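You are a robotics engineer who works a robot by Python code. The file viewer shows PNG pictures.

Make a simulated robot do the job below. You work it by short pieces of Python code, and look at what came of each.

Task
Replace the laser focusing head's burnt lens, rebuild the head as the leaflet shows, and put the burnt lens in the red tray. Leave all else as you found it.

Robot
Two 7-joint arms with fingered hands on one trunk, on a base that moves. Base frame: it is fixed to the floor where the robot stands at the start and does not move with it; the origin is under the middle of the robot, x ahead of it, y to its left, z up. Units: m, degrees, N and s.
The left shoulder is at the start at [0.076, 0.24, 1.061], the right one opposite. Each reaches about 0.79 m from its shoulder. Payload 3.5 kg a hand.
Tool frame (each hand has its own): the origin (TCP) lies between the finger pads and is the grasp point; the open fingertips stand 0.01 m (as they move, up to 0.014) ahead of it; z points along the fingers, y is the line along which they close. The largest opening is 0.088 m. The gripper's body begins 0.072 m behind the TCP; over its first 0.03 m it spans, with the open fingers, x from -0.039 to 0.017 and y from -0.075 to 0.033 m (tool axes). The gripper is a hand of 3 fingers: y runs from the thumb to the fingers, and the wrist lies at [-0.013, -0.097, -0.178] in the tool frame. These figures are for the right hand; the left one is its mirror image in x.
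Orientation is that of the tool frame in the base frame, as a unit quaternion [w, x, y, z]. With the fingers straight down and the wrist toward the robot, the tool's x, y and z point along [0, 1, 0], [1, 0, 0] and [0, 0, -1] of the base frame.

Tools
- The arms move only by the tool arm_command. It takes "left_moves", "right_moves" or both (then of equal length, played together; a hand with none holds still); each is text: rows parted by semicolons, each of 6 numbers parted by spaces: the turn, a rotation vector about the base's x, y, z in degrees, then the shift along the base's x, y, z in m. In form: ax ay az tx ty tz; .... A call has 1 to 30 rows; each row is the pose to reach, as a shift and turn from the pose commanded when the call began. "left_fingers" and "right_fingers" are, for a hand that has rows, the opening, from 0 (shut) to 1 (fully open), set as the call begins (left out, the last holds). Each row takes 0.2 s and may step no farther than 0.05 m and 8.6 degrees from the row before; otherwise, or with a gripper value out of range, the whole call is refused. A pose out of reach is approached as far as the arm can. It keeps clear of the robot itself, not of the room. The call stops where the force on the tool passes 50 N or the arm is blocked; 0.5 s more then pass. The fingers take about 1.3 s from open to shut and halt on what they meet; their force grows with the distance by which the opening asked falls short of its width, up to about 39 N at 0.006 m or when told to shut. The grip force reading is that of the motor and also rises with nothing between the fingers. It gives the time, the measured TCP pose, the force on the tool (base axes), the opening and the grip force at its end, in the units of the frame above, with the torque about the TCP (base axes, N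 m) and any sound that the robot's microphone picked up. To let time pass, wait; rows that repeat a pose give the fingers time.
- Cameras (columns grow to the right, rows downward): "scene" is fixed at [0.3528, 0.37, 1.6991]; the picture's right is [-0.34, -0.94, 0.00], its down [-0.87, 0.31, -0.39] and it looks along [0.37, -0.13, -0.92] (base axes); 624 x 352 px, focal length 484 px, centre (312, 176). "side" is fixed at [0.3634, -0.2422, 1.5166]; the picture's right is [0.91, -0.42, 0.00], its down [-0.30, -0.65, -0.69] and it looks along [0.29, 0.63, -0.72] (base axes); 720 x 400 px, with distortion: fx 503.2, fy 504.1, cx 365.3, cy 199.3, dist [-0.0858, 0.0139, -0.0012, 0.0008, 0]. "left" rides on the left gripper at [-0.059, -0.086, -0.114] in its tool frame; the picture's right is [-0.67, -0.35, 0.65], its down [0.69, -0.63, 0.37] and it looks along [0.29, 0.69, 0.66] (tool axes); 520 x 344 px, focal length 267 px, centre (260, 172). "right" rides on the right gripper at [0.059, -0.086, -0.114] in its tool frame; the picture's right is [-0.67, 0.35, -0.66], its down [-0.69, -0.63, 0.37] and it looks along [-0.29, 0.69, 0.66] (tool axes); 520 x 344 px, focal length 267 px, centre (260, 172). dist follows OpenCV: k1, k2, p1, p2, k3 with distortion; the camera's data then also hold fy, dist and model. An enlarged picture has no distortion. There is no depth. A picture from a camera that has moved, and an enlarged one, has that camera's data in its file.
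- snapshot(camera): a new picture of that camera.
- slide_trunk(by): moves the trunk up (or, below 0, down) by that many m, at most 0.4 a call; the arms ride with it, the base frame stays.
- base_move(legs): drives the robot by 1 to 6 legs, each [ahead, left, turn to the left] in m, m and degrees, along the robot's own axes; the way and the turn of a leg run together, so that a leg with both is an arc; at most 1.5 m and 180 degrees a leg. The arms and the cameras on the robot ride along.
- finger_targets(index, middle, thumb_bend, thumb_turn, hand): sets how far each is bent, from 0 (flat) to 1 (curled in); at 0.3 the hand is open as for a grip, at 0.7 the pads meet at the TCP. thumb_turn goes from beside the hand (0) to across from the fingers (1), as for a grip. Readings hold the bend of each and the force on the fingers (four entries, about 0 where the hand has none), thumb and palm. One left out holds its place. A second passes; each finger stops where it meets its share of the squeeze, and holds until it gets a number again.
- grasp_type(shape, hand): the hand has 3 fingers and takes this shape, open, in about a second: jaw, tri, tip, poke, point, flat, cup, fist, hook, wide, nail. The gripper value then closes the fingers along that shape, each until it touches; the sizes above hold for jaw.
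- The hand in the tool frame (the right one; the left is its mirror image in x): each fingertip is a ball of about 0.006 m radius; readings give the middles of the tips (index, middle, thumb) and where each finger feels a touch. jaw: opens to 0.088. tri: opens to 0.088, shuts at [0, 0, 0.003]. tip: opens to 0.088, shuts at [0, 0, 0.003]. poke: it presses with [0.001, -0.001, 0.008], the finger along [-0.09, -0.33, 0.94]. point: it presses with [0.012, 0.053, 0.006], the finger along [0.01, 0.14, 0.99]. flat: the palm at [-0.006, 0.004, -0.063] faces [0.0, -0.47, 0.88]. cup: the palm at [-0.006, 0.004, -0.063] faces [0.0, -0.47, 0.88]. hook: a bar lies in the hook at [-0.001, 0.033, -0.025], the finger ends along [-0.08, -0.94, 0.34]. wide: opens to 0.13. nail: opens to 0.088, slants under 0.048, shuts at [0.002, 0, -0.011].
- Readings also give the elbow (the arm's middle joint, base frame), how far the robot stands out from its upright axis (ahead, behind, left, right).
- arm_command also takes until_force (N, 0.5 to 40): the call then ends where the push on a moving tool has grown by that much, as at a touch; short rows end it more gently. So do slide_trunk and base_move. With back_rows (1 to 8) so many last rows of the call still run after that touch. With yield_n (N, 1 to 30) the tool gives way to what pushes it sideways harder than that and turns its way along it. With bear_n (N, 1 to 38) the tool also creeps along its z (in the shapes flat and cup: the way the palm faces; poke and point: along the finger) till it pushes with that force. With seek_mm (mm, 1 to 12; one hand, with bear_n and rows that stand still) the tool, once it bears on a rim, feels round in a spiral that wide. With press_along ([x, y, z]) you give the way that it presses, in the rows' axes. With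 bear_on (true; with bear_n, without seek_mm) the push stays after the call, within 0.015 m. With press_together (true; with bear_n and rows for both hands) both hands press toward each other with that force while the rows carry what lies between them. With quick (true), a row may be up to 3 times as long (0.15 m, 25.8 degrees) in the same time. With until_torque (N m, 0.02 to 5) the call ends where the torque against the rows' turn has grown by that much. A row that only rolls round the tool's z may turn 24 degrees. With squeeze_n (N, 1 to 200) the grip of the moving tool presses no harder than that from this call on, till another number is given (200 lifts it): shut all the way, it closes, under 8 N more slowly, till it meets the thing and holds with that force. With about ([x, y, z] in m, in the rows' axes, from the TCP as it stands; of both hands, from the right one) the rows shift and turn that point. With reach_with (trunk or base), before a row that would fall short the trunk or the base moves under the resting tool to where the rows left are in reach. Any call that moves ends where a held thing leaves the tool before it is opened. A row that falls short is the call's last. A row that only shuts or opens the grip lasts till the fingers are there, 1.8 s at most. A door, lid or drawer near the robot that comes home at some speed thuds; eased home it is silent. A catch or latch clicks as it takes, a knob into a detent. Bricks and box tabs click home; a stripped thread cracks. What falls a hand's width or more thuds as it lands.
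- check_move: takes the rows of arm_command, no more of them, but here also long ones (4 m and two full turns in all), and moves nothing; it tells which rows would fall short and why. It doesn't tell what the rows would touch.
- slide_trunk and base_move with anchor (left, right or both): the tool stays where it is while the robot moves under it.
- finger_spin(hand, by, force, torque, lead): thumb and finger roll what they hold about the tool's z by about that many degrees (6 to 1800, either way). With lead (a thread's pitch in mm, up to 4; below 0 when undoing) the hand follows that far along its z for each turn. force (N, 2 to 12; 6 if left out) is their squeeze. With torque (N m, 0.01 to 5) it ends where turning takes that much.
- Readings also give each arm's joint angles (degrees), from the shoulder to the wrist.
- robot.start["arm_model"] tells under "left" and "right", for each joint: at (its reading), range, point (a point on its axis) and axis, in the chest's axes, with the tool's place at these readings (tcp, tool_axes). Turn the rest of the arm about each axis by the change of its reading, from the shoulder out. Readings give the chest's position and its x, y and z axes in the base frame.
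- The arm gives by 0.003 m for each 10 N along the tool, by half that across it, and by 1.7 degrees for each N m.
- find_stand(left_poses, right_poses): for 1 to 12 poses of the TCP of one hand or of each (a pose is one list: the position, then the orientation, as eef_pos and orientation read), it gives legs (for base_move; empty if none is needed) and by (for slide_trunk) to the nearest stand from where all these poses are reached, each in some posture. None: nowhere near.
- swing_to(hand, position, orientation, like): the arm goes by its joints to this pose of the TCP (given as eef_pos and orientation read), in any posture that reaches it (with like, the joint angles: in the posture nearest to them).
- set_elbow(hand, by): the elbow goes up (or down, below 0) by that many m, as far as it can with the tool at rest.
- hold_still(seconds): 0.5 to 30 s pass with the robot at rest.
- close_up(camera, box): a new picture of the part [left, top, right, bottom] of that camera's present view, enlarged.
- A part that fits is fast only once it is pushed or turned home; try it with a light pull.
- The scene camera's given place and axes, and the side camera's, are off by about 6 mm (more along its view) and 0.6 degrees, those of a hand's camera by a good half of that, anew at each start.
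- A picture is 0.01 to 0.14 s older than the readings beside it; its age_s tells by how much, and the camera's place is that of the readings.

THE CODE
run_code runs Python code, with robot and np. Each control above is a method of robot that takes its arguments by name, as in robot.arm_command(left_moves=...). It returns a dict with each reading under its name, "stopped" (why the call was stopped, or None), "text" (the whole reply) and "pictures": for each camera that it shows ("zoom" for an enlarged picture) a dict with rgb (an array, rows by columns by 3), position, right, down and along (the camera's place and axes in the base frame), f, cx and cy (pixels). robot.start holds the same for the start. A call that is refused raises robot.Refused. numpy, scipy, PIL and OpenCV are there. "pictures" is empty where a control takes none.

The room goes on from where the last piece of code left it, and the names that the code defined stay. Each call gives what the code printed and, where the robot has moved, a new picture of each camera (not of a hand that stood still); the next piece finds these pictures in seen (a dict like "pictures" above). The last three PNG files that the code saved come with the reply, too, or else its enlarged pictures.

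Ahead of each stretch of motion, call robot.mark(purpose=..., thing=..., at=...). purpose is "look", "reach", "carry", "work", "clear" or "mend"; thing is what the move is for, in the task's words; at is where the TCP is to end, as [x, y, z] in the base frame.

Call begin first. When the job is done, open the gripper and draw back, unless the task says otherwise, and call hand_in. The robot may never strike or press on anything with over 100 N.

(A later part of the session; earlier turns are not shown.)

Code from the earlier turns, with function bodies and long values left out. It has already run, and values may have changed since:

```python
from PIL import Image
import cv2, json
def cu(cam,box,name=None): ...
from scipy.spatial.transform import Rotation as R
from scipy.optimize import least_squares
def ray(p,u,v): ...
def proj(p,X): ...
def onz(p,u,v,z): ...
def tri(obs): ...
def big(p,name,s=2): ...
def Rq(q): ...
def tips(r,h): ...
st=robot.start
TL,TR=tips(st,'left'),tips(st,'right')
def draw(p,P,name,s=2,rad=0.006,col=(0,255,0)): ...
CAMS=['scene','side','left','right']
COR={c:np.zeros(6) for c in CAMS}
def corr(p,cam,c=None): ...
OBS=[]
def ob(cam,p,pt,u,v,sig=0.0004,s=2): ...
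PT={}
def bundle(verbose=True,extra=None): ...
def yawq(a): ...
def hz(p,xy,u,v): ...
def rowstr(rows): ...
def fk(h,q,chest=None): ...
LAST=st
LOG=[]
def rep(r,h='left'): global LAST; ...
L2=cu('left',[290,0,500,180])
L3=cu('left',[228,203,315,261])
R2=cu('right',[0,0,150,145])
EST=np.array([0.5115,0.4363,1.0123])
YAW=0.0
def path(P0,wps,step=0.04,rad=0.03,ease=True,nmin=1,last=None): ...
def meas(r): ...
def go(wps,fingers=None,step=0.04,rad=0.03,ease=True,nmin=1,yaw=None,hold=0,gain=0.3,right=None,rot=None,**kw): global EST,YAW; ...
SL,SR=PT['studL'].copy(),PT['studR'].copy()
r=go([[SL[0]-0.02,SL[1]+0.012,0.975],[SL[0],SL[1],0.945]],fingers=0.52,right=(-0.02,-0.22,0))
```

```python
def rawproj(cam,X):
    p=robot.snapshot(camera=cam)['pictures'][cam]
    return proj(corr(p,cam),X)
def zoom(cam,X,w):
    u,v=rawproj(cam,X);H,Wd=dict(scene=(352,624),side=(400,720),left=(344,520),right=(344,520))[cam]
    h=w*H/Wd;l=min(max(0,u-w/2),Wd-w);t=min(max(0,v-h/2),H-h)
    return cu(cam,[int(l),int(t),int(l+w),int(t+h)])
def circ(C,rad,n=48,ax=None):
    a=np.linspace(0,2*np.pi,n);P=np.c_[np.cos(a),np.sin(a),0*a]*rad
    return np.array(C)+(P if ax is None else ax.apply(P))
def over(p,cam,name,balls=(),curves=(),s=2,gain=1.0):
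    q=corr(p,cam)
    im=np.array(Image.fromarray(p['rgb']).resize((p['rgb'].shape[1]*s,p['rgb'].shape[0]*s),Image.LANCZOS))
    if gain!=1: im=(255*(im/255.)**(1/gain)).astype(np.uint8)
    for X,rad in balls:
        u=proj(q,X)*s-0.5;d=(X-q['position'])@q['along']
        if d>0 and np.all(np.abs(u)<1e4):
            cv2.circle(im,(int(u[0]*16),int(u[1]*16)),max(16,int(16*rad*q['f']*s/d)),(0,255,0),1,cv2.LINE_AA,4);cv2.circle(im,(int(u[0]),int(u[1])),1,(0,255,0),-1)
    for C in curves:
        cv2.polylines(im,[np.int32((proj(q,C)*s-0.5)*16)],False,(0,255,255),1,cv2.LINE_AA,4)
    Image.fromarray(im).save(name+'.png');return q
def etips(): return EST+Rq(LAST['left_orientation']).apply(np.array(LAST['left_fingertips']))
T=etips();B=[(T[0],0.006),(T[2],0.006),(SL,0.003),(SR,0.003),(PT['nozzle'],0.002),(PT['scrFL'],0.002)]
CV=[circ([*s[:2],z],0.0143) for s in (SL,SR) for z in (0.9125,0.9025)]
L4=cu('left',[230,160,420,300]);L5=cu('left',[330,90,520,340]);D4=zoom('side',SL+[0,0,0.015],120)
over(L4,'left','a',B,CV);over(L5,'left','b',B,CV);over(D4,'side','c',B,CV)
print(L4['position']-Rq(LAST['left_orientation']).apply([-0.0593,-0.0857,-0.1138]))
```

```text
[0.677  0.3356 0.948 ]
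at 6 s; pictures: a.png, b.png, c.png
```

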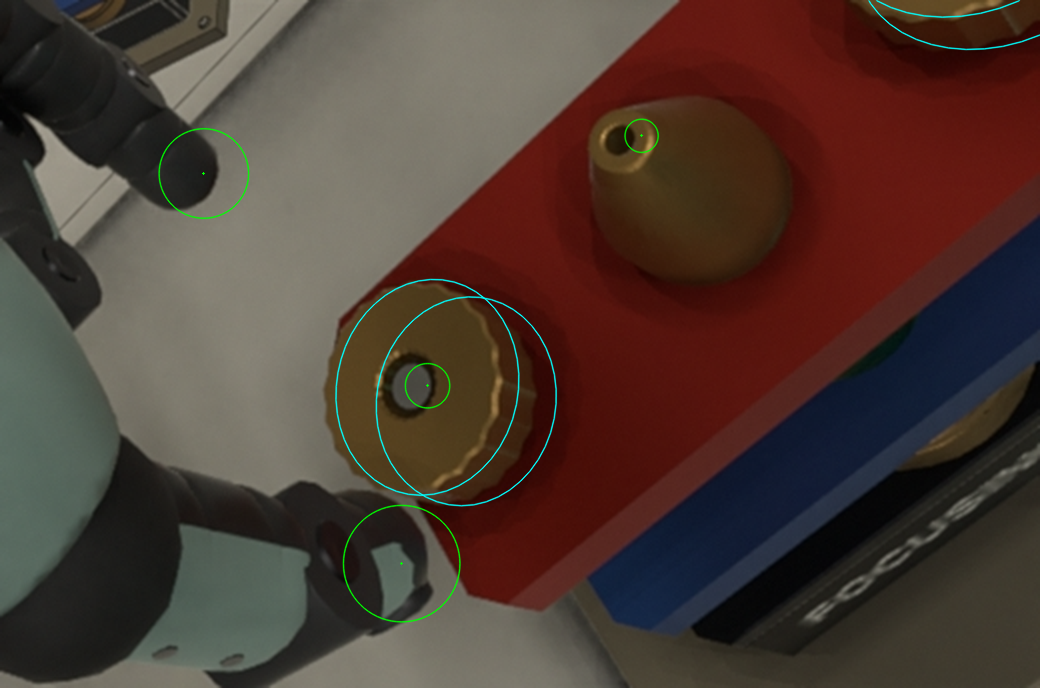

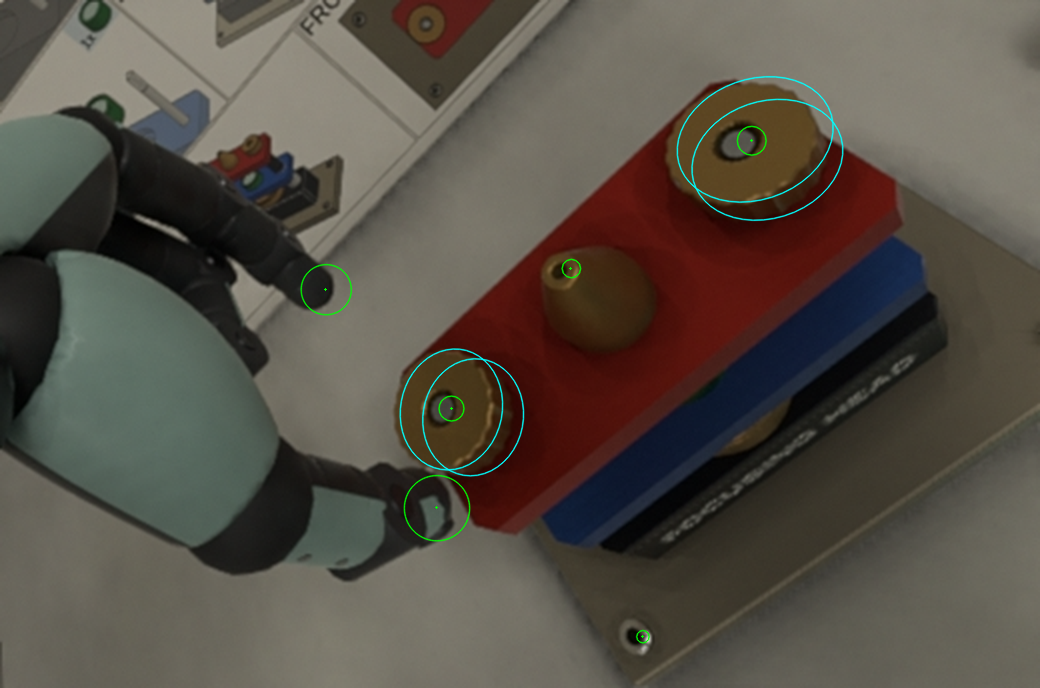

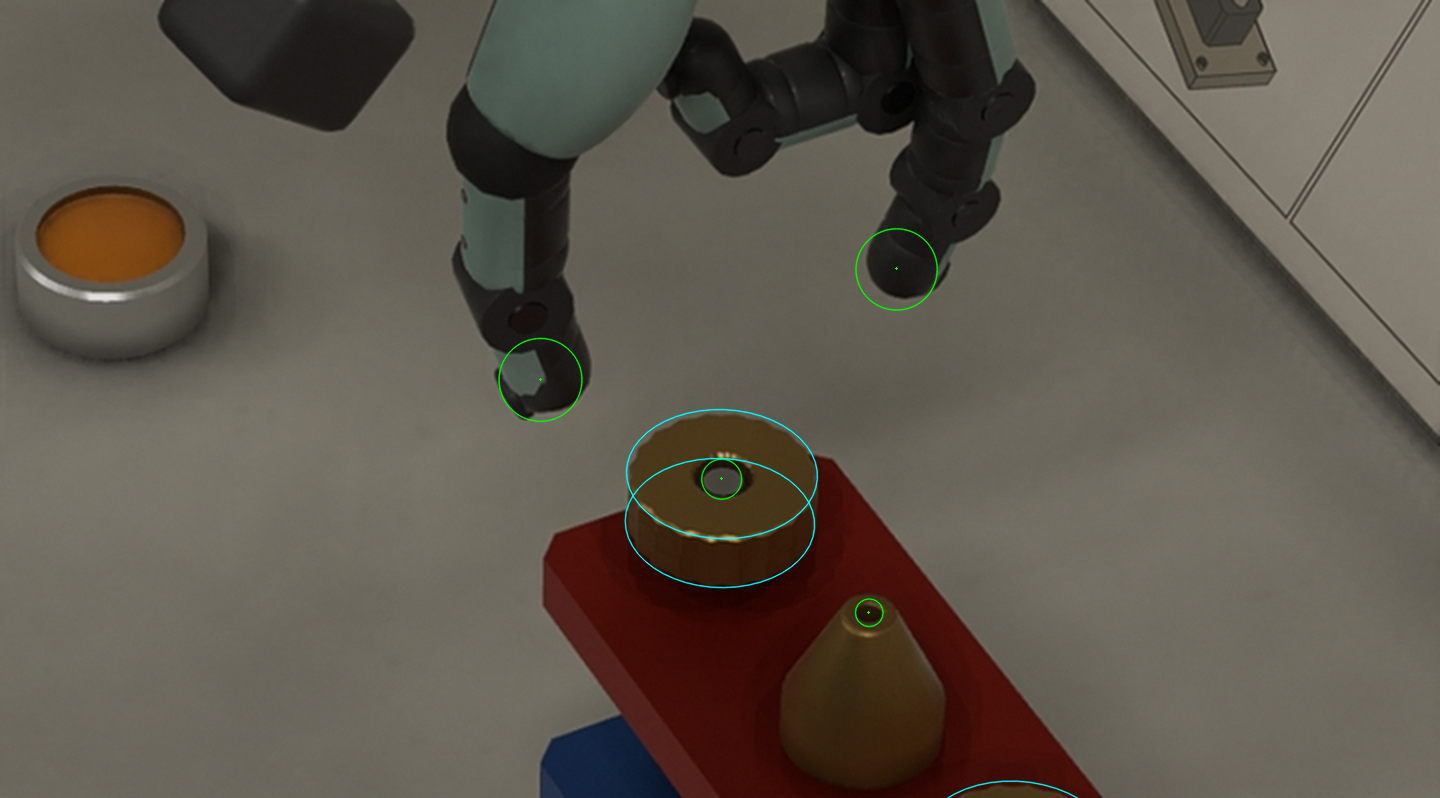

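```python
# nominal camera in the tool frame, averaged over readings
def camM(p): return np.stack([p['right'],p['down'],p['along']],1)
views_nom=[(st['pictures']['left'],st),(L2,LOG[0]),(L4,LAST)]
CR=R.concatenate([Rq(rr['left_orientation']).inv()*R.from_matrix(camM(p)) for p,rr in views_nom]).mean()
CP=np.array([-0.059,-0.086,-0.114])
print(CR.as_matrix().T)
VIEW={}  # name: pos, rot, sigma
def addview(n,pos=None,rr=None,sig=0.0008,p=None):
    rr=LAST if rr is None else rr;Rt=Rq(rr['left_orientation'])
    if p is not None: Rt=R.concatenate([Rt,R.from_matrix(camM(p))*CR.inv()]).mean()
    VIEW[n]=dict(pos=np.array(EST if pos is None else pos),rot=Rt,sig=sig,d=np.zeros(6),tips=np.array(rr['left_fingertips']))
def vpose(n,d=None):
    v=VIEW[n];d=v['d'] if d is None else d
    return v['pos']+d[:3],R.from_rotvec(d[3:])*v['rot']
def hpic(p,pos,Rt):
    q=dict(p);q['position']=pos+Rt.apply(CP);q['right'],q['down'],q['along']=(Rt*CR).as_matrix().T;return q
O2=[]
def ob2(cam,p,pt,u,v,sig=0.0003,view=None,s=2): O2.append((cam,{k:x for k,x in p.items() if k!='rgb'},pt,np.array([u,v])/s,sig,view))
addview('v0',[0.3880,0.4066,1.0128],st,0.0007,st['pictures']['left']);addview('v1',[0.5110,0.4363,1.0121],LOG[0],0.0006,L2);addview('v2',[0.6764,0.3343,0.9462],LAST,0.0006,L4)
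for cam,p,pt,uv,sig in OBS:
    view=None
    if cam=='left': view='v0' if p['position'][0]<0.35 else 'v1'; sig=0.0004 if sig<0.001 else sig
    if not isinstance(pt,str):
        for i in range(3):
            if np.allclose(pt,TL[i]): pt=('tip',i);view='v0';break
        if cam=='left': sig=0.0007
    if cam=='right' and isinstance(pt,str): sig=0.001
    O2.append((cam,p,pt,uv,sig,view))
for k,uv in dict(studL=(410,386),nozzle=(619,140)).items(): ob2('left',L4,k,*uv,view='v2')
for k,uv in dict(studR=(737,143),scrFL=(634,636)).items(): ob2('left',L5,k,*uv,view='v2',sig=0.0004)
ob2('left',L4,('tip',0),176,167,0.0005,'v2');ob2('left',L4,('tip',2),372,548,0.0008,'v2')
ob2('side',D4,('tip',0),904,260,0.0005,'v2');ob2('side',D4,('tip',2),550,372,0.0006,'v2');ob2('side',D4,'studL',722,481);ob2('side',D4,'nozzle',869,612)
def bundle2(verbose=True):
    names=sorted({o[2] for o in O2 if isinstance(o[2],str)});vs=list(VIEW)
    x0=np.concatenate([COR[c] for c in CAMS]+[VIEW[v]['d'] for v in vs]+[PT[n] for n in names]);k0=24+6*len(vs)
    def f(x,det=False):
        C={c:x[6*i:6*i+6] for i,c in enumerate(CAMS)};V={v:x[24+6*i:30+6*i] for i,v in enumerate(vs)};P={n:x[k0+3*i:k0+3+3*i] for i,n in enumerate(names)}
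        VP={v:vpose(v,V[v]) for v in vs};r=[];D=[]
        for cam,p,pt,uv,sig,view in O2:
            q=corr(hpic(p,*VP[view]) if cam=='left' else p,cam,C[cam])
            X=P[pt] if isinstance(pt,str) else (VP[view][0]+VP[view][1].apply(VIEW[view]['tips'][pt[1]]) if isinstance(pt,tuple) else pt)
            e=(proj(q,X)-uv)/q['f']*((X-q['position'])@q['along']);r+=list(e/sig);D.append((cam,view,pt if not isinstance(pt,np.ndarray) else 'rtip',np.round(e*1000,1)))
        for c in CAMS: r+=list(C[c]/((1 if c in('scene','side') else 0.55)*np.array([.004,.004,.007,.007,.007,.007])))
        for v in vs: r+=list(V[v][:3]/VIEW[v]['sig'])+list(V[v][3:]/0.0015)
        zs=[P[n][2] for n in names if n.startswith('scr')];r+=list((np.array(zs)-np.mean(zs))/0.0002);r.append((P['studL'][2]-P['studR'][2])/0.0002)
        m=np.mean([P[n] for n in names if n.startswith('scr')],0);r+=list(((P['studL']+P['studR'])/2-m)[:2]/0.0003)
        return (D,C,V,P) if det else np.array(r)
    s=least_squares(f,x0,x_scale=0.001);D,C,V,P=f(s.x,True);COR.update(C);PT.update(P)
    for v in vs: VIEW[v]['d']=V[v]
    sd=np.sqrt(np.diag(np.linalg.inv(s.jac.T@s.jac)))
    print('cost',s.cost,len(s.fun));print([d for d in D if np.abs(d[3]).max()>0.7])
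    for c in CAMS: print(c,C[c][:3]*1000,np.degrees(C[c][3:]))
    for v in vs: print(v,vpose(v)[0],V[v][:3]*1000,np.degrees(V[v][3:]))
    for i,n in enumerate(names): print(n,P[n],sd[k0+3*i:k0+3+3*i]*1000)
bundle2()
```

```text
[[-0.6704 -0.3472  0.6557]
 [ 0.6847 -0.6299  0.3665]
 [ 0.2858  0.6947  0.6601]]
cost 26.33362186229033 161
[('left', 'v0', 'new', array([ 0.5, -0.8])), ('left', 'v0', ('tip', 2), array([-0. , -1.4])), ('scene', 'v0', ('tip', 0), array([ 1.5, -1. ])), ('scene', None, 'rtip', array([ 1. , -0.7])), ('left', 'v2', ('tip', 2), array([-0.9,  1. ]))]
scene [ 4.8544  1.2225 -5.9679] [ 0.1302  0.4774 -0.4321]
side [-2.3937  4.6767 -6.8427] [-0.1548  0.0663  0.405 ]
left [ 0.8711 -3.6607 -2.7287] [-0.0081 -0.0348  0.2796]
right [ 1.2984 -1.1327 -2.155 ] [-0.0971 -0.0532 -0.0417]
v0 [0.3872 0.4062 1.0125] [-0.7792 -0.3513 -0.3132] [ 0.0017  0.0315 -0.0155]
v1 [0.5114 0.4361 1.0123] [ 0.36   -0.2096  0.1789] [ 0.0376 -0.0416 -0.0026]
v2 [0.6767 0.3342 0.9464] [ 0.3091 -0.0931  0.2224] [0.0025 0.0198 0.0083]
new [0.6652 0.5561 0.7938] [1.1076 1.2288 1.6568]
nozzle [0.6769 0.2896 0.9219] [0.6553 0.5437 0.7937]
scrBL [0.7152 0.3646 0.7942] [0.8752 0.697  1.027 ]
scrBR [0.7168 0.2155 0.7943] [0.8591 0.6214 1.0241]
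scrFL [0.6366 0.3632 0.7942] [0.6979 0.6503 1.012 ]
scrFR [0.6393 0.215  0.7942] [0.6824 0.5654 1.0107]
studL [0.6763 0.334  0.9111] [0.6811 0.5881 0.7991]
studR [0.6781 0.2459 0.9111] [0.6976 0.5386 0.8052]
at 6 s; pictures: none, as the robot has not moved
```

```python
EST=vpose('v2')[0].copy();SL,SR=PT['studL'].copy(),PT['studR'].copy()
r=go([[SL[0]+0.0003,SL[1],0.910]],step=0.015,gain=0.1)
Lg=cu('left',[240,170,350,270]);Dg=zoom('side',SL,120)
robot.mark(purpose='work',thing='left thumb nut',at=[SL[0],SL[1],0.92])
r=rep(robot.finger_spin(hand='left',by=-720,lead=-1.25,force=8));print(r['text'])
Lh=cu('left',[240,170,350,270]);Dh=zoom('side',SL,120)
big(Dg,'a');big(Dh,'b');big(Lh,'c')
```

```text
t 6.9 stop: None pos [0.6757, 0.3326, 0.9101] rot [0.  0.2 0. ] F [0.3, 0.1, 0.0] M [-0.01, -0.01, -0.01] open 0.0459 grip 0.0 ff [0.0, 0.0, 0.1, 0.1, 0.0, 0.1]
   tips [[0.0001, 0.0284, 0.003], [0.0078, -0.0032, -0.0388], [0.0002, -0.03, 0.0027]] elbow [0.3526, 0.4696, 1.2262]
   >> left joints allow a turn about the tool's z of: [10.0, -60.0]
   target [0.6766 0.334  0.91  ] meas-target mm [-0.9 -1.4  0.1] EST [0.6765 0.3338 0.91  ]
t 74.8 stop: None pos [0.6763, 0.3331, 0.9103] rot [-0.7  0.1 39.4] F [-0.6, 0.0, 0.5] M [0.0, 0.0, 0.01] open 0.0318 grip 0.0 ff [0.1, 0.0, 0.1, 0.0, 0.0, 0.0]
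   tips [[0.0002, 0.0221, 0.0042], [0.0068, -0.0031, -0.0404], [0.0003, -0.0233, 0.0023]] elbow [0.3868, 0.4362, 1.2271]
   >> left_mean force: [0.04, 0.3, -0.22] | right_mean force: [-0.01, -0.08, -0.04] | fingers rolled: -250.0 | strokes: 8
time_s: 74.8
left_eef_pos: [0.6763, 0.3331, 0.9103]
left_orientation: [0.004, 0.427, 0.904, -0.005]
left_ft_force: [-0.6, 0.0, 0.5]
left_mean force: [0.04, 0.3, -0.22]
left_moment: [0.0, 0.0, 0.01]
left_opening: 0.0318
left_grasp_force: 0.0
left_shape: tip
left_bend: [0.54, 0.93, 0.54, 1.0]
left_finger forces: [0.1, 0.0, 0.1, 0.0, 0.0, 0.0]
left_fingertips: [[0.0002, 0.0221, 0.0042], [0.0068, -0.0031, -0.0404], [0.0003, -0.0233, 0.0023]]
left_joint angles: [-40.5, 146.3, 45.8, 107.0, 97.4, -70.9, 124.6]
left_elbow: [0.3868, 0.4362, 1.2271]
right_eef_pos: [0.5788, -0.1751, 0.9649]
right_orientation: [0.0, 0.706, 0.708, -0.001]
right_ft_force: [-0.4, -0.3, -0.2]
right_mean force: [-0.01, -0.08, -0.04]
right_moment: [-0.01, -0.01, 0.02]
right_opening: 0.0875
right_grasp_force: 0.1
right_shape: jaw
right_bend: [0.3, 0.3, 0.3, 0.97]
right_finger forces: [0.0, 0.1, 0.0, 0.0, 0.0, 0.1]
right_fingertips: [[0.005, 0.0493, 0.0014], [-0.009, 0.0502, 0.0023], [-0.0001, -0.0503, 0.0009]]
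right_joint angles: [122.6, 88.7, -95.6, 140.2, -132.8, 82.4, -120.1]
right_elbow: [0.3692, -0.4492, 1.2006]
trunk travel left (down, up): [-0.152, 0.303]
robot x, y, heading: [0.1239, 0.0255, 0.3]
stands out: [0.589, 0.258, 0.484, 0.547]
chest position: [0.172, 0.0289, 1.0677]
chest axes: [[0.9701, 0.0016, -0.2426], [-0.0016, 1.0, 0.0], [0.2426, 0.0003, 0.9701]]
fingers rolled: -250.0
strokes: 8
at 75 s; pictures: scene, left, side, a.png, b.png, c.png
```

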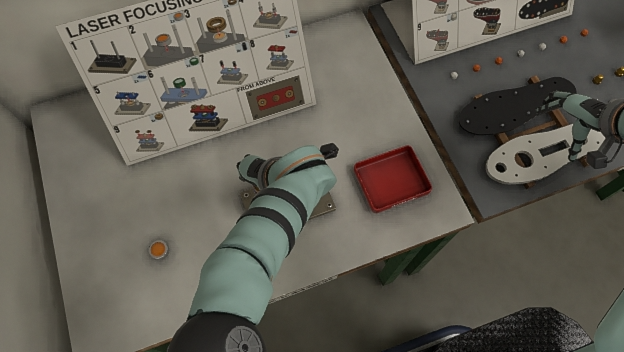

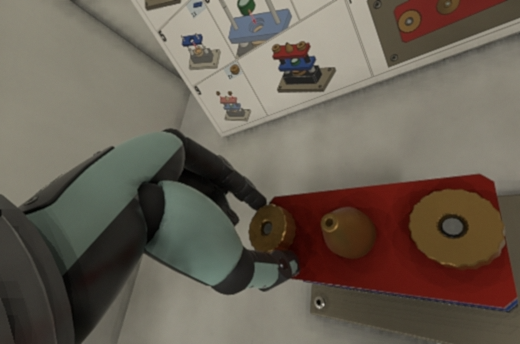

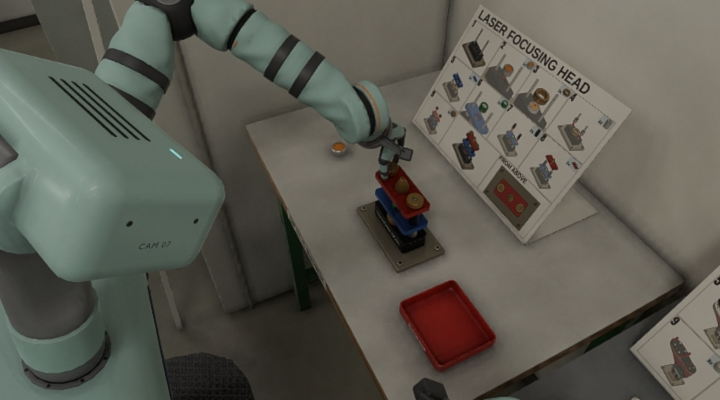

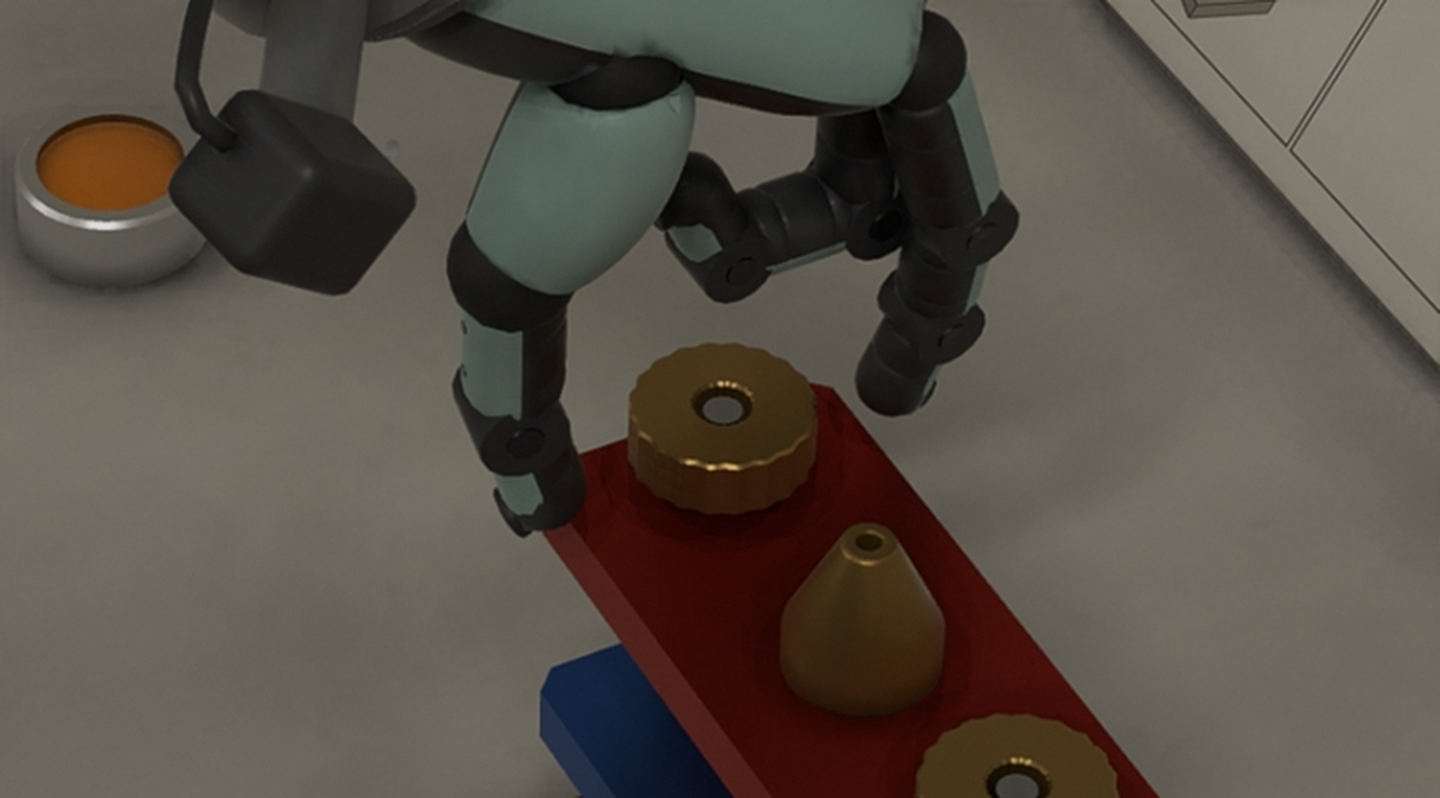

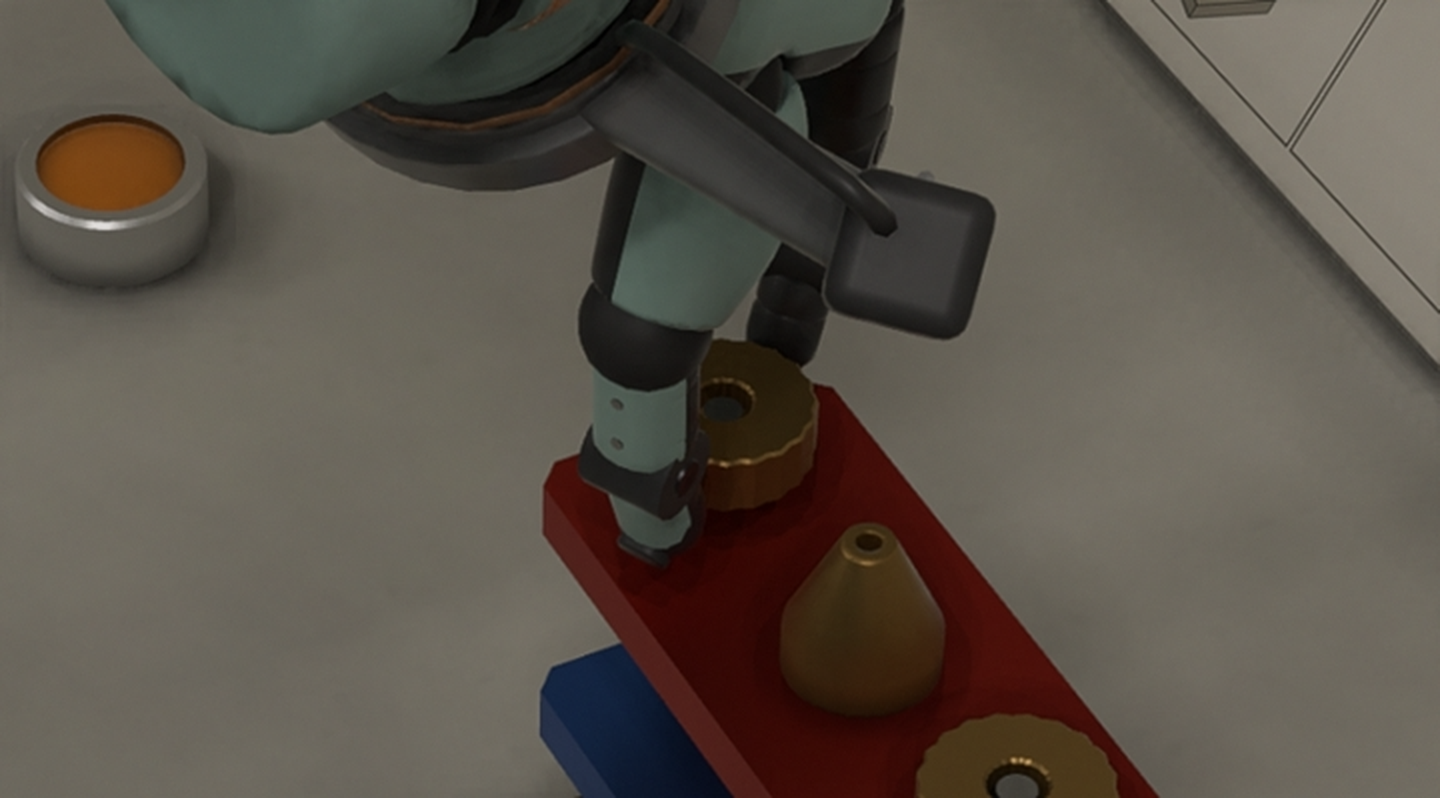

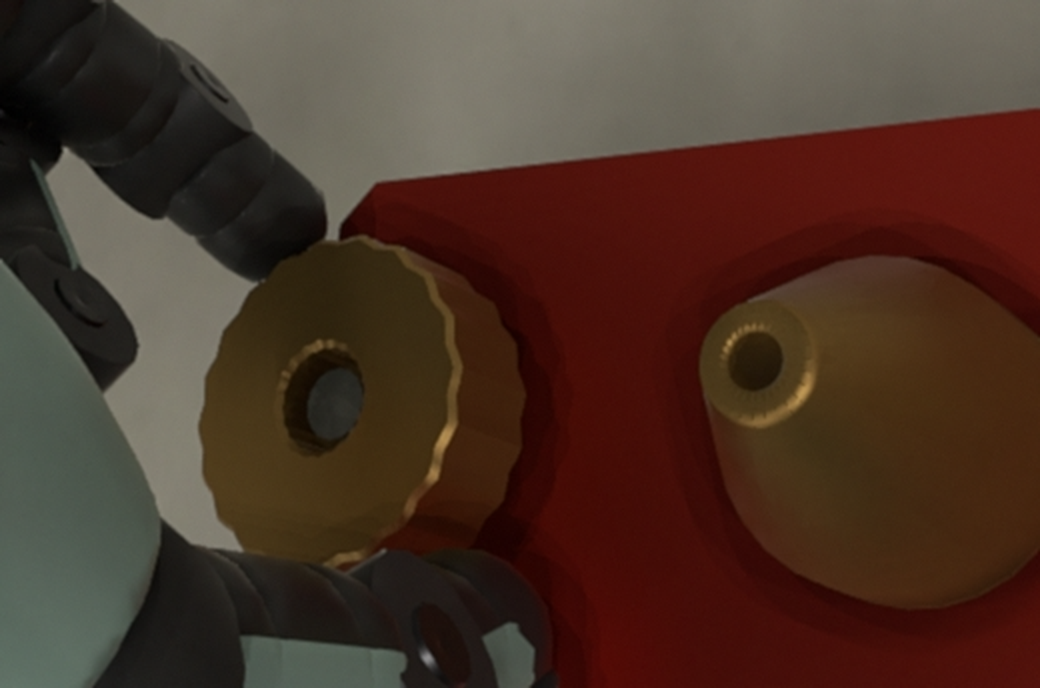

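```python
YAW=39.4
def chk_yaw(seq,dz=0):
    rows=[[0,0,y-YAW,0,0,dz] for y in seq];return robot.check_move(left_moves=rowstr(rows))['text'].split('\n')[0]
print(chk_yaw(range(30,-131,-10)))
print(chk_yaw(range(45,121,5)))
print(chk_yaw(list(range(30,-61,-10))+list(range(-50,91,10))))
print(chk_yaw(list(range(30,-91,-15))+list(range(-75,91,15))))
a=cu('scene',[160,0,264,59],'a')
b=cu('left',[130,0,260,86],'b')
```

```text
left hand would fall short: row 11, 12, 13, 14, 15, 16, 17 (row 11: joint 1, 5 at its end (1 is at the shoulder); short by 0.002 m and 3.0 degrees; another posture of the arm reaches the last pose; with reach_with the robot looks for a place from which the rows are in reach)
left hand would fall short: row 6, 7, 8, 9, 10, 11, 12, 13, 14, 15, 16 (row 6: joint 1, 2 at its end (1 is at the shoulder); short by 0.002 m and 6.0 degrees; another posture of the arm reaches the last pose; with reach_with the robot looks for a place from which the rows are in reach)
left hand would fall short: row 23, 24, 25 (row 23: joint 1, 2 at its end (1 is at the shoulder); short by 0.003 m and 6.0 degrees; another posture of the arm reaches the last pose; with reach_with the robot looks for a place from which the rows are in reach)
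left hand would fall short: row 8, 9, 10, 20, 21 (row 8: joint 1, 5 at its end (1 is at the shoulder); short by 0.002 m and 8.0 degrees; another posture of the arm reaches the last pose; with reach_with the robot looks for a place from which the rows are in reach)
at 75 s; pictures: scene, side, a.png, b.png
```

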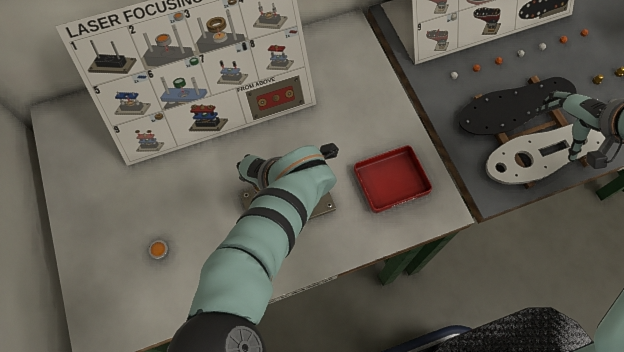

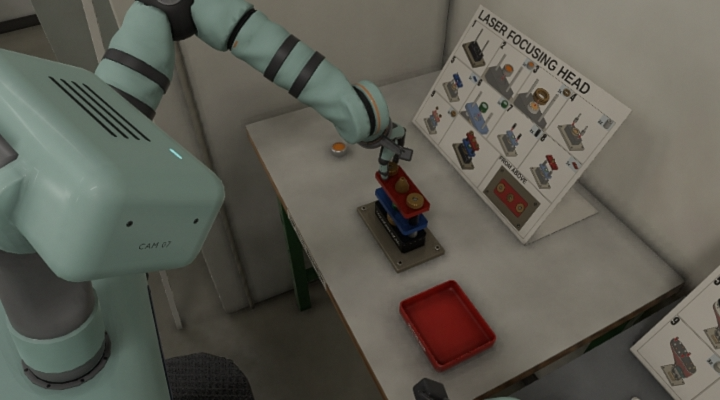

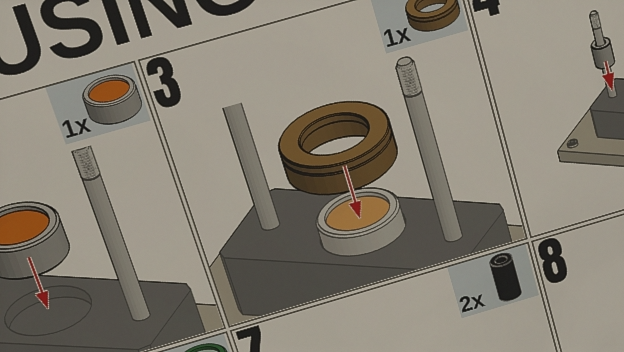

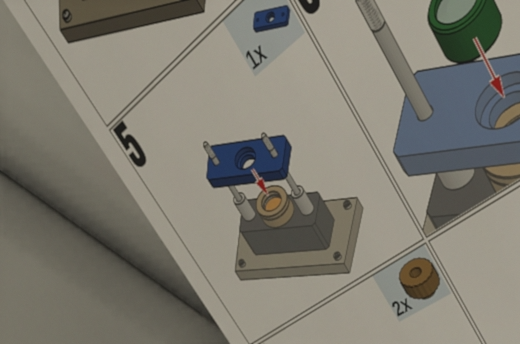

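```python
def brief(r,tag=''):
    global LAST
    LAST=r;LOG.append({k:v for k,v in r.items() if k!='pictures'})
    e=(Rq(r['left_orientation'])*Rq(yawq(0)).inv()).as_rotvec(degrees=True)
    known=set(st.keys());ex=[l for l in r['text'].split('\n') if l.split(':')[0] not in known and l.strip() and 'right' not in l.split(':')[0] and 'joints allow' not in l]
    print(tag,'t',r['time_s'],r['stopped'] or '','pos',r['left_eef_pos'],'rot',np.round(e,1),'F',r['left_ft_force'],'M',r['left_moment'],'op',r['left_opening'],'g',r['left_grasp_force'],'ff',[r['left_finger forces'][i] for i in (0,1,4)],' | '.join(ex))
    return r
def turn(to,dz=0,fingers=None,dps=12,pre=0,hold=0,dxy=(0,0),**kw):
    global YAW,EST
    d=to-YAW;n=max(2,int(np.ceil(abs(d)/dps))+1);t=np.arange(1,n+1)/n
    w=np.ones(n);w[0]=w[-1]=0.5;u=np.cumsum(w)/w.sum()
    rows=[[0]*6]*pre+[[0,0,d*k,dxy[0]*k,dxy[1]*k,dz*k] for k in u];rows+=[rows[-1]]*hold
    if fingers is not None: kw['left_fingers']=float(fingers)
    r=brief(robot.arm_command(left_moves=rowstr(rows),**kw),'turn')
    YAW=to;EST=EST+[dxy[0],dxy[1],dz];return r
def grip(val=0.0,sq=8,**kw):
    return brief(robot.arm_command(left_moves='0 0 0 0 0 0',left_fingers=float(val),squeeze_n=sq,**kw),'grip')
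EST=np.array([0.6765,0.3337,0.9107])
r=turn(-58,fingers=0.41,dps=16)
D_a=zoom('side',SL,120);L_a=cu('left',[240,170,350,270])
r=grip(0,8);print(r['left_fingertips'])
r=turn(55,dz=0.0012,dps=12)
print(r['left_fingertips'],r['left_joint angles'],r['left_elbow'])
big(D_a,'a');big(L_a,'b');big(cu('left',[240,170,350,270]),'c')
```

```text
turn t 77.0  pos [0.6757, 0.3326, 0.9121] rot [ -0.8   0.6 -58.1] F [-0.2, 0.4, 0.3] M [-0.01, 0.03, 0.02] op 0.0352 g 0.0 ff [0.1, 0.0, 0.0] 
grip t 78.3  pos [0.6771, 0.3323, 0.9109] rot [ -0.8   0.8 -58.1] F [2.2, -1.7, 0.4] M [-0.03, 0.01, -0.01] op 0.0251 g 8.0 ff [8.0, 0.0, 6.0] left_mean force: [0.43, -0.25, 0.17] | left_touch: [[-0.0003, 0.0127, 0.0027], -, [-0.0006, -0.0147, 0.0022]]
[[0.0002, 0.0164, 0.003], [0.0069, -0.0035, -0.0418], [-0.0001, -0.0175, 0.0018]]
turn t 81.6  pos [0.6763, 0.3331, 0.9121] rot [-1.   0.2 55. ] F [1.1, 1.7, -0.4] M [0.0, -0.02, 0.01] op 0.0217 g 7.8 ff [8.9, 0.1, 6.1] left_touch: [[-0.0006, 0.0126, 0.0031], -, [0.0004, -0.0141, 0.0018]]
[[0.0002, 0.0164, 0.003], [0.0068, -0.0026, -0.0487], [-0.0001, -0.0175, 0.0018]] [-52.2, 146.2, 62.2, 102.6, 105.2, -92.2, 141.9] [0.4066, 0.4402, 1.1986]
at 82 s; pictures: scene, left, side, a.png, b.png, c.png
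```

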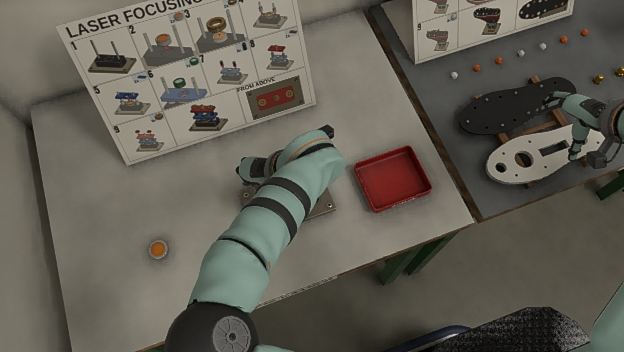

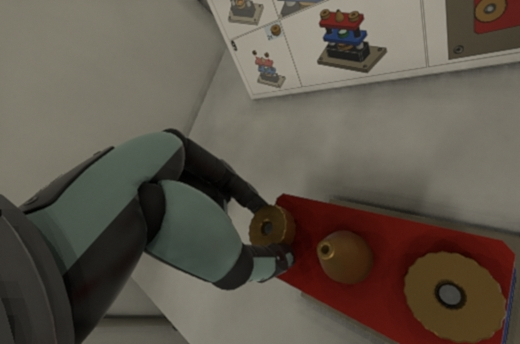

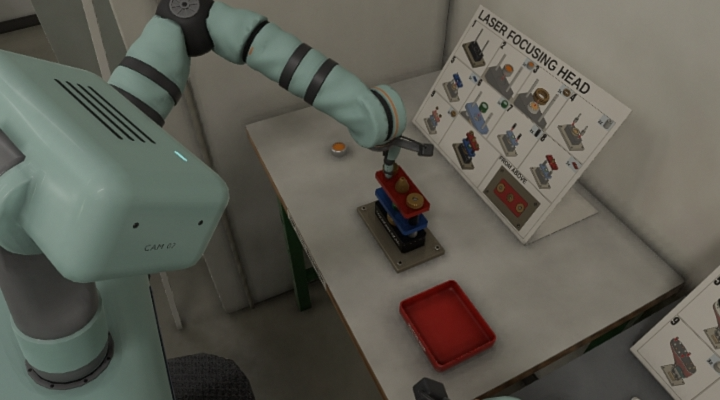

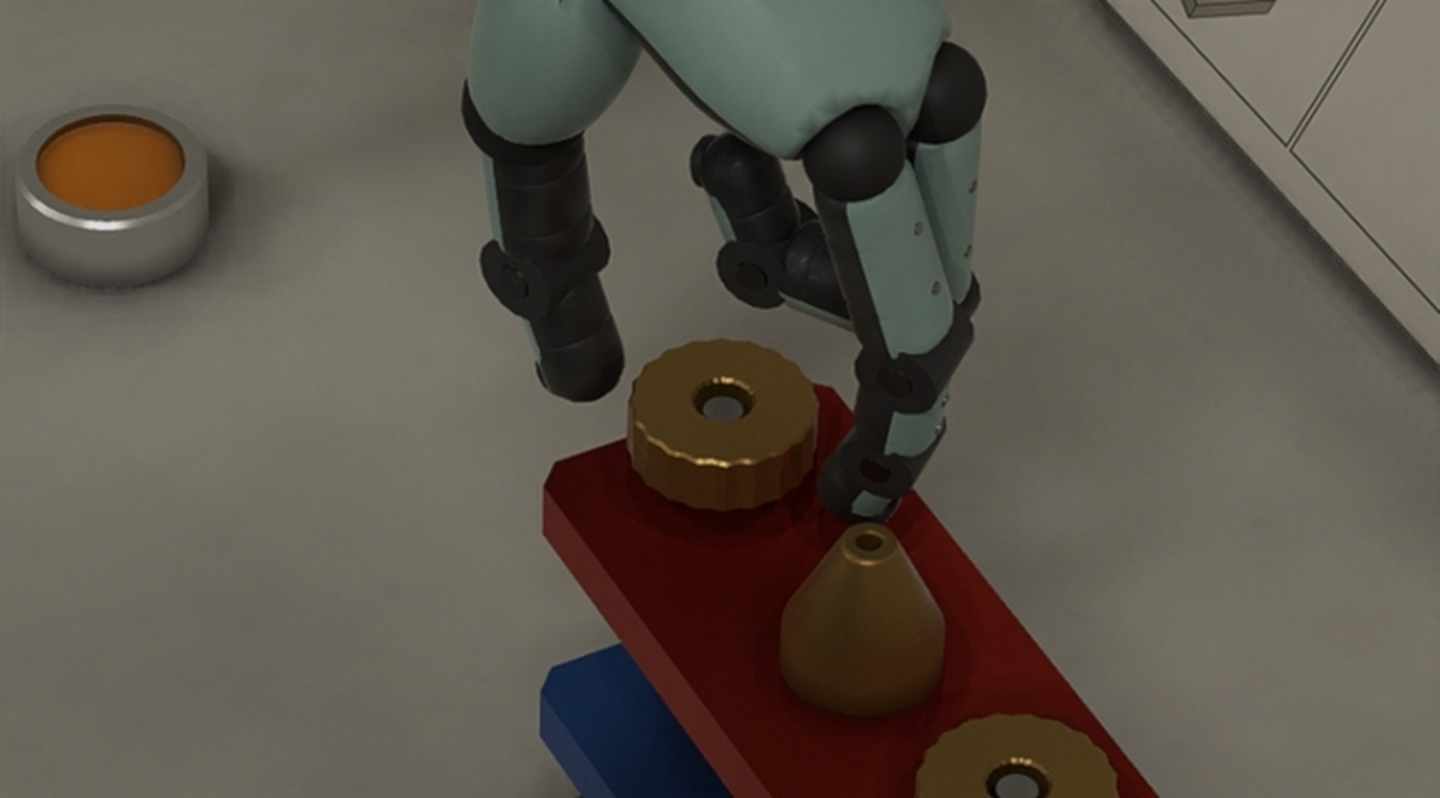

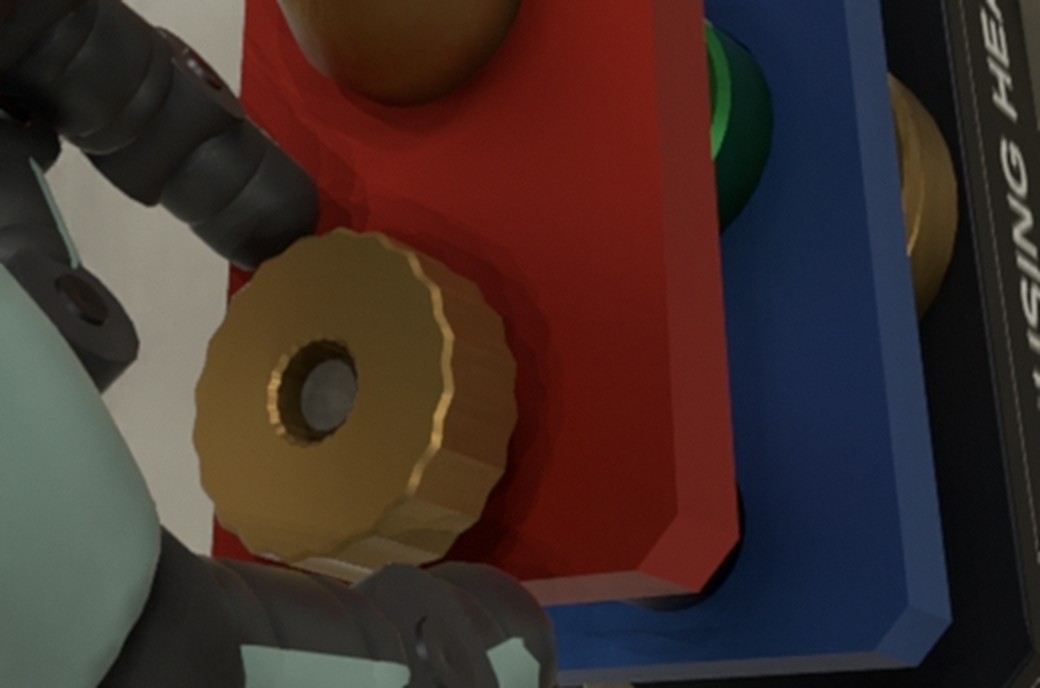

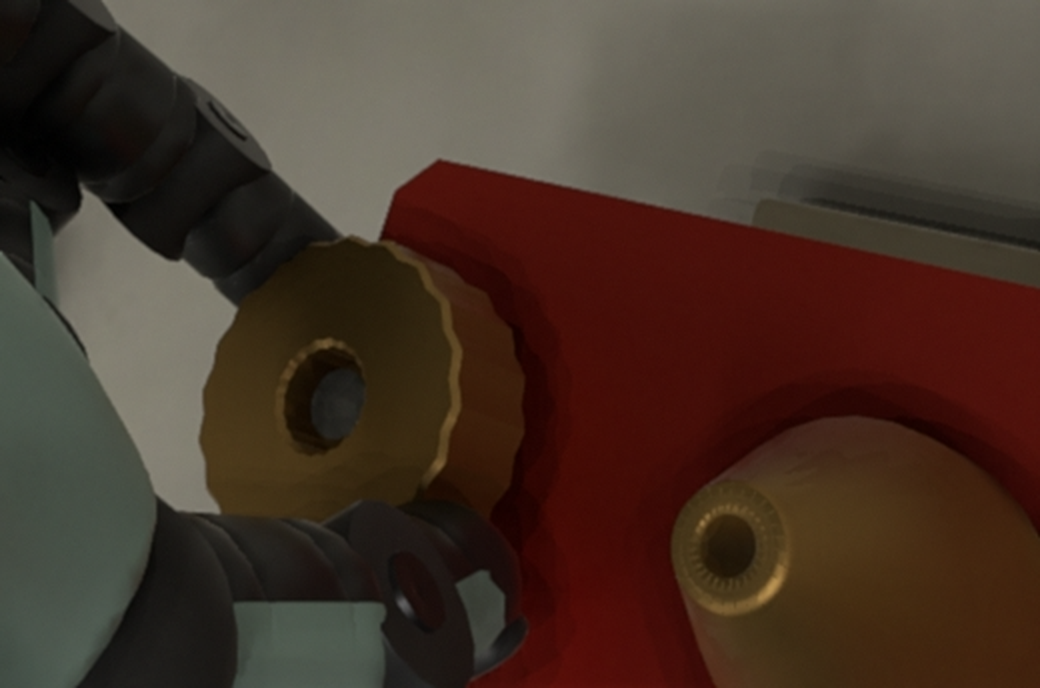

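```python
def brass(p):
    a=p['rgb'].astype(float)+1;r_,g,b=a[...,0],a[...,1],a[...,2]
    return np.clip(((g-b)/g-0.18)/0.2,0,1)*np.clip((g/r_-0.45)/0.15,0,1)
def nut_top_side(p,S):
    q=corr(p,'side');u,v=proj(q,[S[0],S[1],0.9123]);m=brass(p)[:,int(u)-14:int(u)+15].mean(1)
    i0=int(v);i=i0-22
    lo=max(0,i0-85);seg=m[lo:i0-18];k=np.argmax(seg>0.6);k0=max(0,k-5)
    top=lo+k+4-seg[k0:k+4].sum()
    d=q['along'][:2]/np.linalg.norm(q['along'][:2]);X=np.array([*(S[:2]+d*0.0139),0.9123])
    v0=proj(q,X)[1];v1=proj(q,X+[0,0,0.01])[1]
    return 0.9123+(top-v0)/(v1-v0)*0.01
def nut_left(p):
    m=brass(p)[165:235,60:135];return 135-m.sum(1).mean()
HB=[240,170,350,270]
print(nut_top_side(Dg,SL),nut_top_side(D_a,SL),nut_left(L_a),nut_left(cu('left',HB)))
def unstroke(S,pull=0.001,y0=-58,y1=55,pitch=0.00125,back=None):
    r=turn(y0,dz=-pull if back is None else back,fingers=0.41,dps=16,pre=1)
    D=zoom('side',S,120);z=nut_top_side(D,S)
    r=grip(0,8);A=cu('left',HB)
    r=turn(y1,dz=pull+pitch*(y1-y0)/360,dps=12);Bp=cu('left',HB)
    print('  == nut top',round(z,4),'TCP z',round(EST[2],4),'slip px',round(nut_left(Bp)-nut_left(A),1),'left',round(nut_left(A),1))
    return D,A,Bp,z,nut_left(Bp)-nut_left(A)
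o=unstroke(SL,back=-0.0008)
for i in range(2):
    if o[4]<2: break
    o=unstroke(SL)
big(o[0],'a');big(o[1],'b');big(o[2],'c')
```

```text
0.9115343718186584 0.9123074280601107 100.28037297352668 104.21294712073255
turn t 84.8  pos [0.6763, 0.3318, 0.9116] rot [ -0.8   0.4 -58.1] F [1.3, -0.9, 0.4] M [0.05, 0.03, -0.01] op 0.0359 g 0.1 ff [0.0, 0.1, 0.0] 
grip t 86.7  pos [0.6768, 0.3325, 0.9127] rot [ -0.7   0.3 -58. ] F [-1.6, -3.3, 1.1] M [-0.06, 0.0, -0.03] op 0.0219 g 7.9 ff [8.1, 0.1, 5.9] left_mean force: [-0.12, -0.73, 0.19] | left_touch: [[0.0001, 0.0124, 0.0043], -, [-0.0008, -0.015, 0.0025]]
turn t 89.2  pos [0.6756, 0.3342, 0.9129] rot [-0.8  0.  55.1] F [0.7, -0.7, 0.6] M [0.03, -0.03, -0.02] op 0.0209 g 8.0 ff [7.0, 0.0, 6.6] left_touch: [[0.0012, 0.0125, 0.0043], -, [-0.001, -0.0142, 0.0015]]
  == nut top 0.9127 TCP z 0.9125 slip px 3.6 left 103.2
turn t 92.7  pos [0.676, 0.3343, 0.911] rot [ -0.6   0.3 -57.8] F [-0.6, 0.0, 0.4] M [0.02, 0.01, -0.01] op 0.035 g 0.0 ff [0.0, 0.1, 0.0] 
grip t 93.8  pos [0.6777, 0.3329, 0.9116] rot [ -0.6   0.4 -57.7] F [1.7, -0.5, -0.5] M [0.0, 0.01, 0.02] op 0.0226 g 7.8 ff [7.0, 0.0, 5.9] left_mean force: [0.41, 0.04, -0.21] | left_touch: [[-0.0015, 0.014, 0.0038], -, [-0.0011, -0.0137, 0.0009]]
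turn t 96.5  pos [0.677, 0.3364, 0.9133] rot [-0.9 -0.1 55.2] F [-1.9, -0.2, -2.4] M [0.02, 0.01, -0.01] op 0.0225 g 5.4 ff [6.1, 0.1, 6.8] left_touch: [[0.0002, 0.0117, 0.0033], -, [0.0002, -0.0143, 0.0024]]
  == nut top 0.9131 TCP z 0.9129 slip px 6.0 left 101.0
turn t 99.7  pos [0.6755, 0.3338, 0.913] rot [ -0.4   0.3 -58.2] F [0.6, -0.1, 0.2] M [0.02, 0.01, -0.04] op 0.0358 g 0.0 ff [0.0, 0.1, 0.0] 
grip t 100.8  pos [0.6759, 0.3336, 0.9126] rot [ -0.4   0.4 -57.8] F [0.0, 0.0, 0.4] M [0.0, 0.03, 0.0] op 0.0255 g 8.5 ff [5.2, 0.0, 5.0] left_mean force: [-0.21, -0.39, -0.04] | left_touch: [[-0.0006, 0.0128, 0.0033], -, [0.0007, -0.0144, 0.0015]]
turn t 103.5  pos [0.6764, 0.3351, 0.9148] rot [-0.7  0.  55.1] F [-0.4, -0.9, 0.0] M [0.0, -0.02, -0.05] op 0.0215 g 8.5 ff [6.1, 0.0, 7.0] left_touch: [[-0.0002, 0.0123, 0.0023], -, [-0.0009, -0.0151, 0.002]]
  == nut top 0.9134 TCP z 0.9133 slip px 7.6 left 103.0
at 104 s; pictures: scene, side, a.png, b.png, c.png
```

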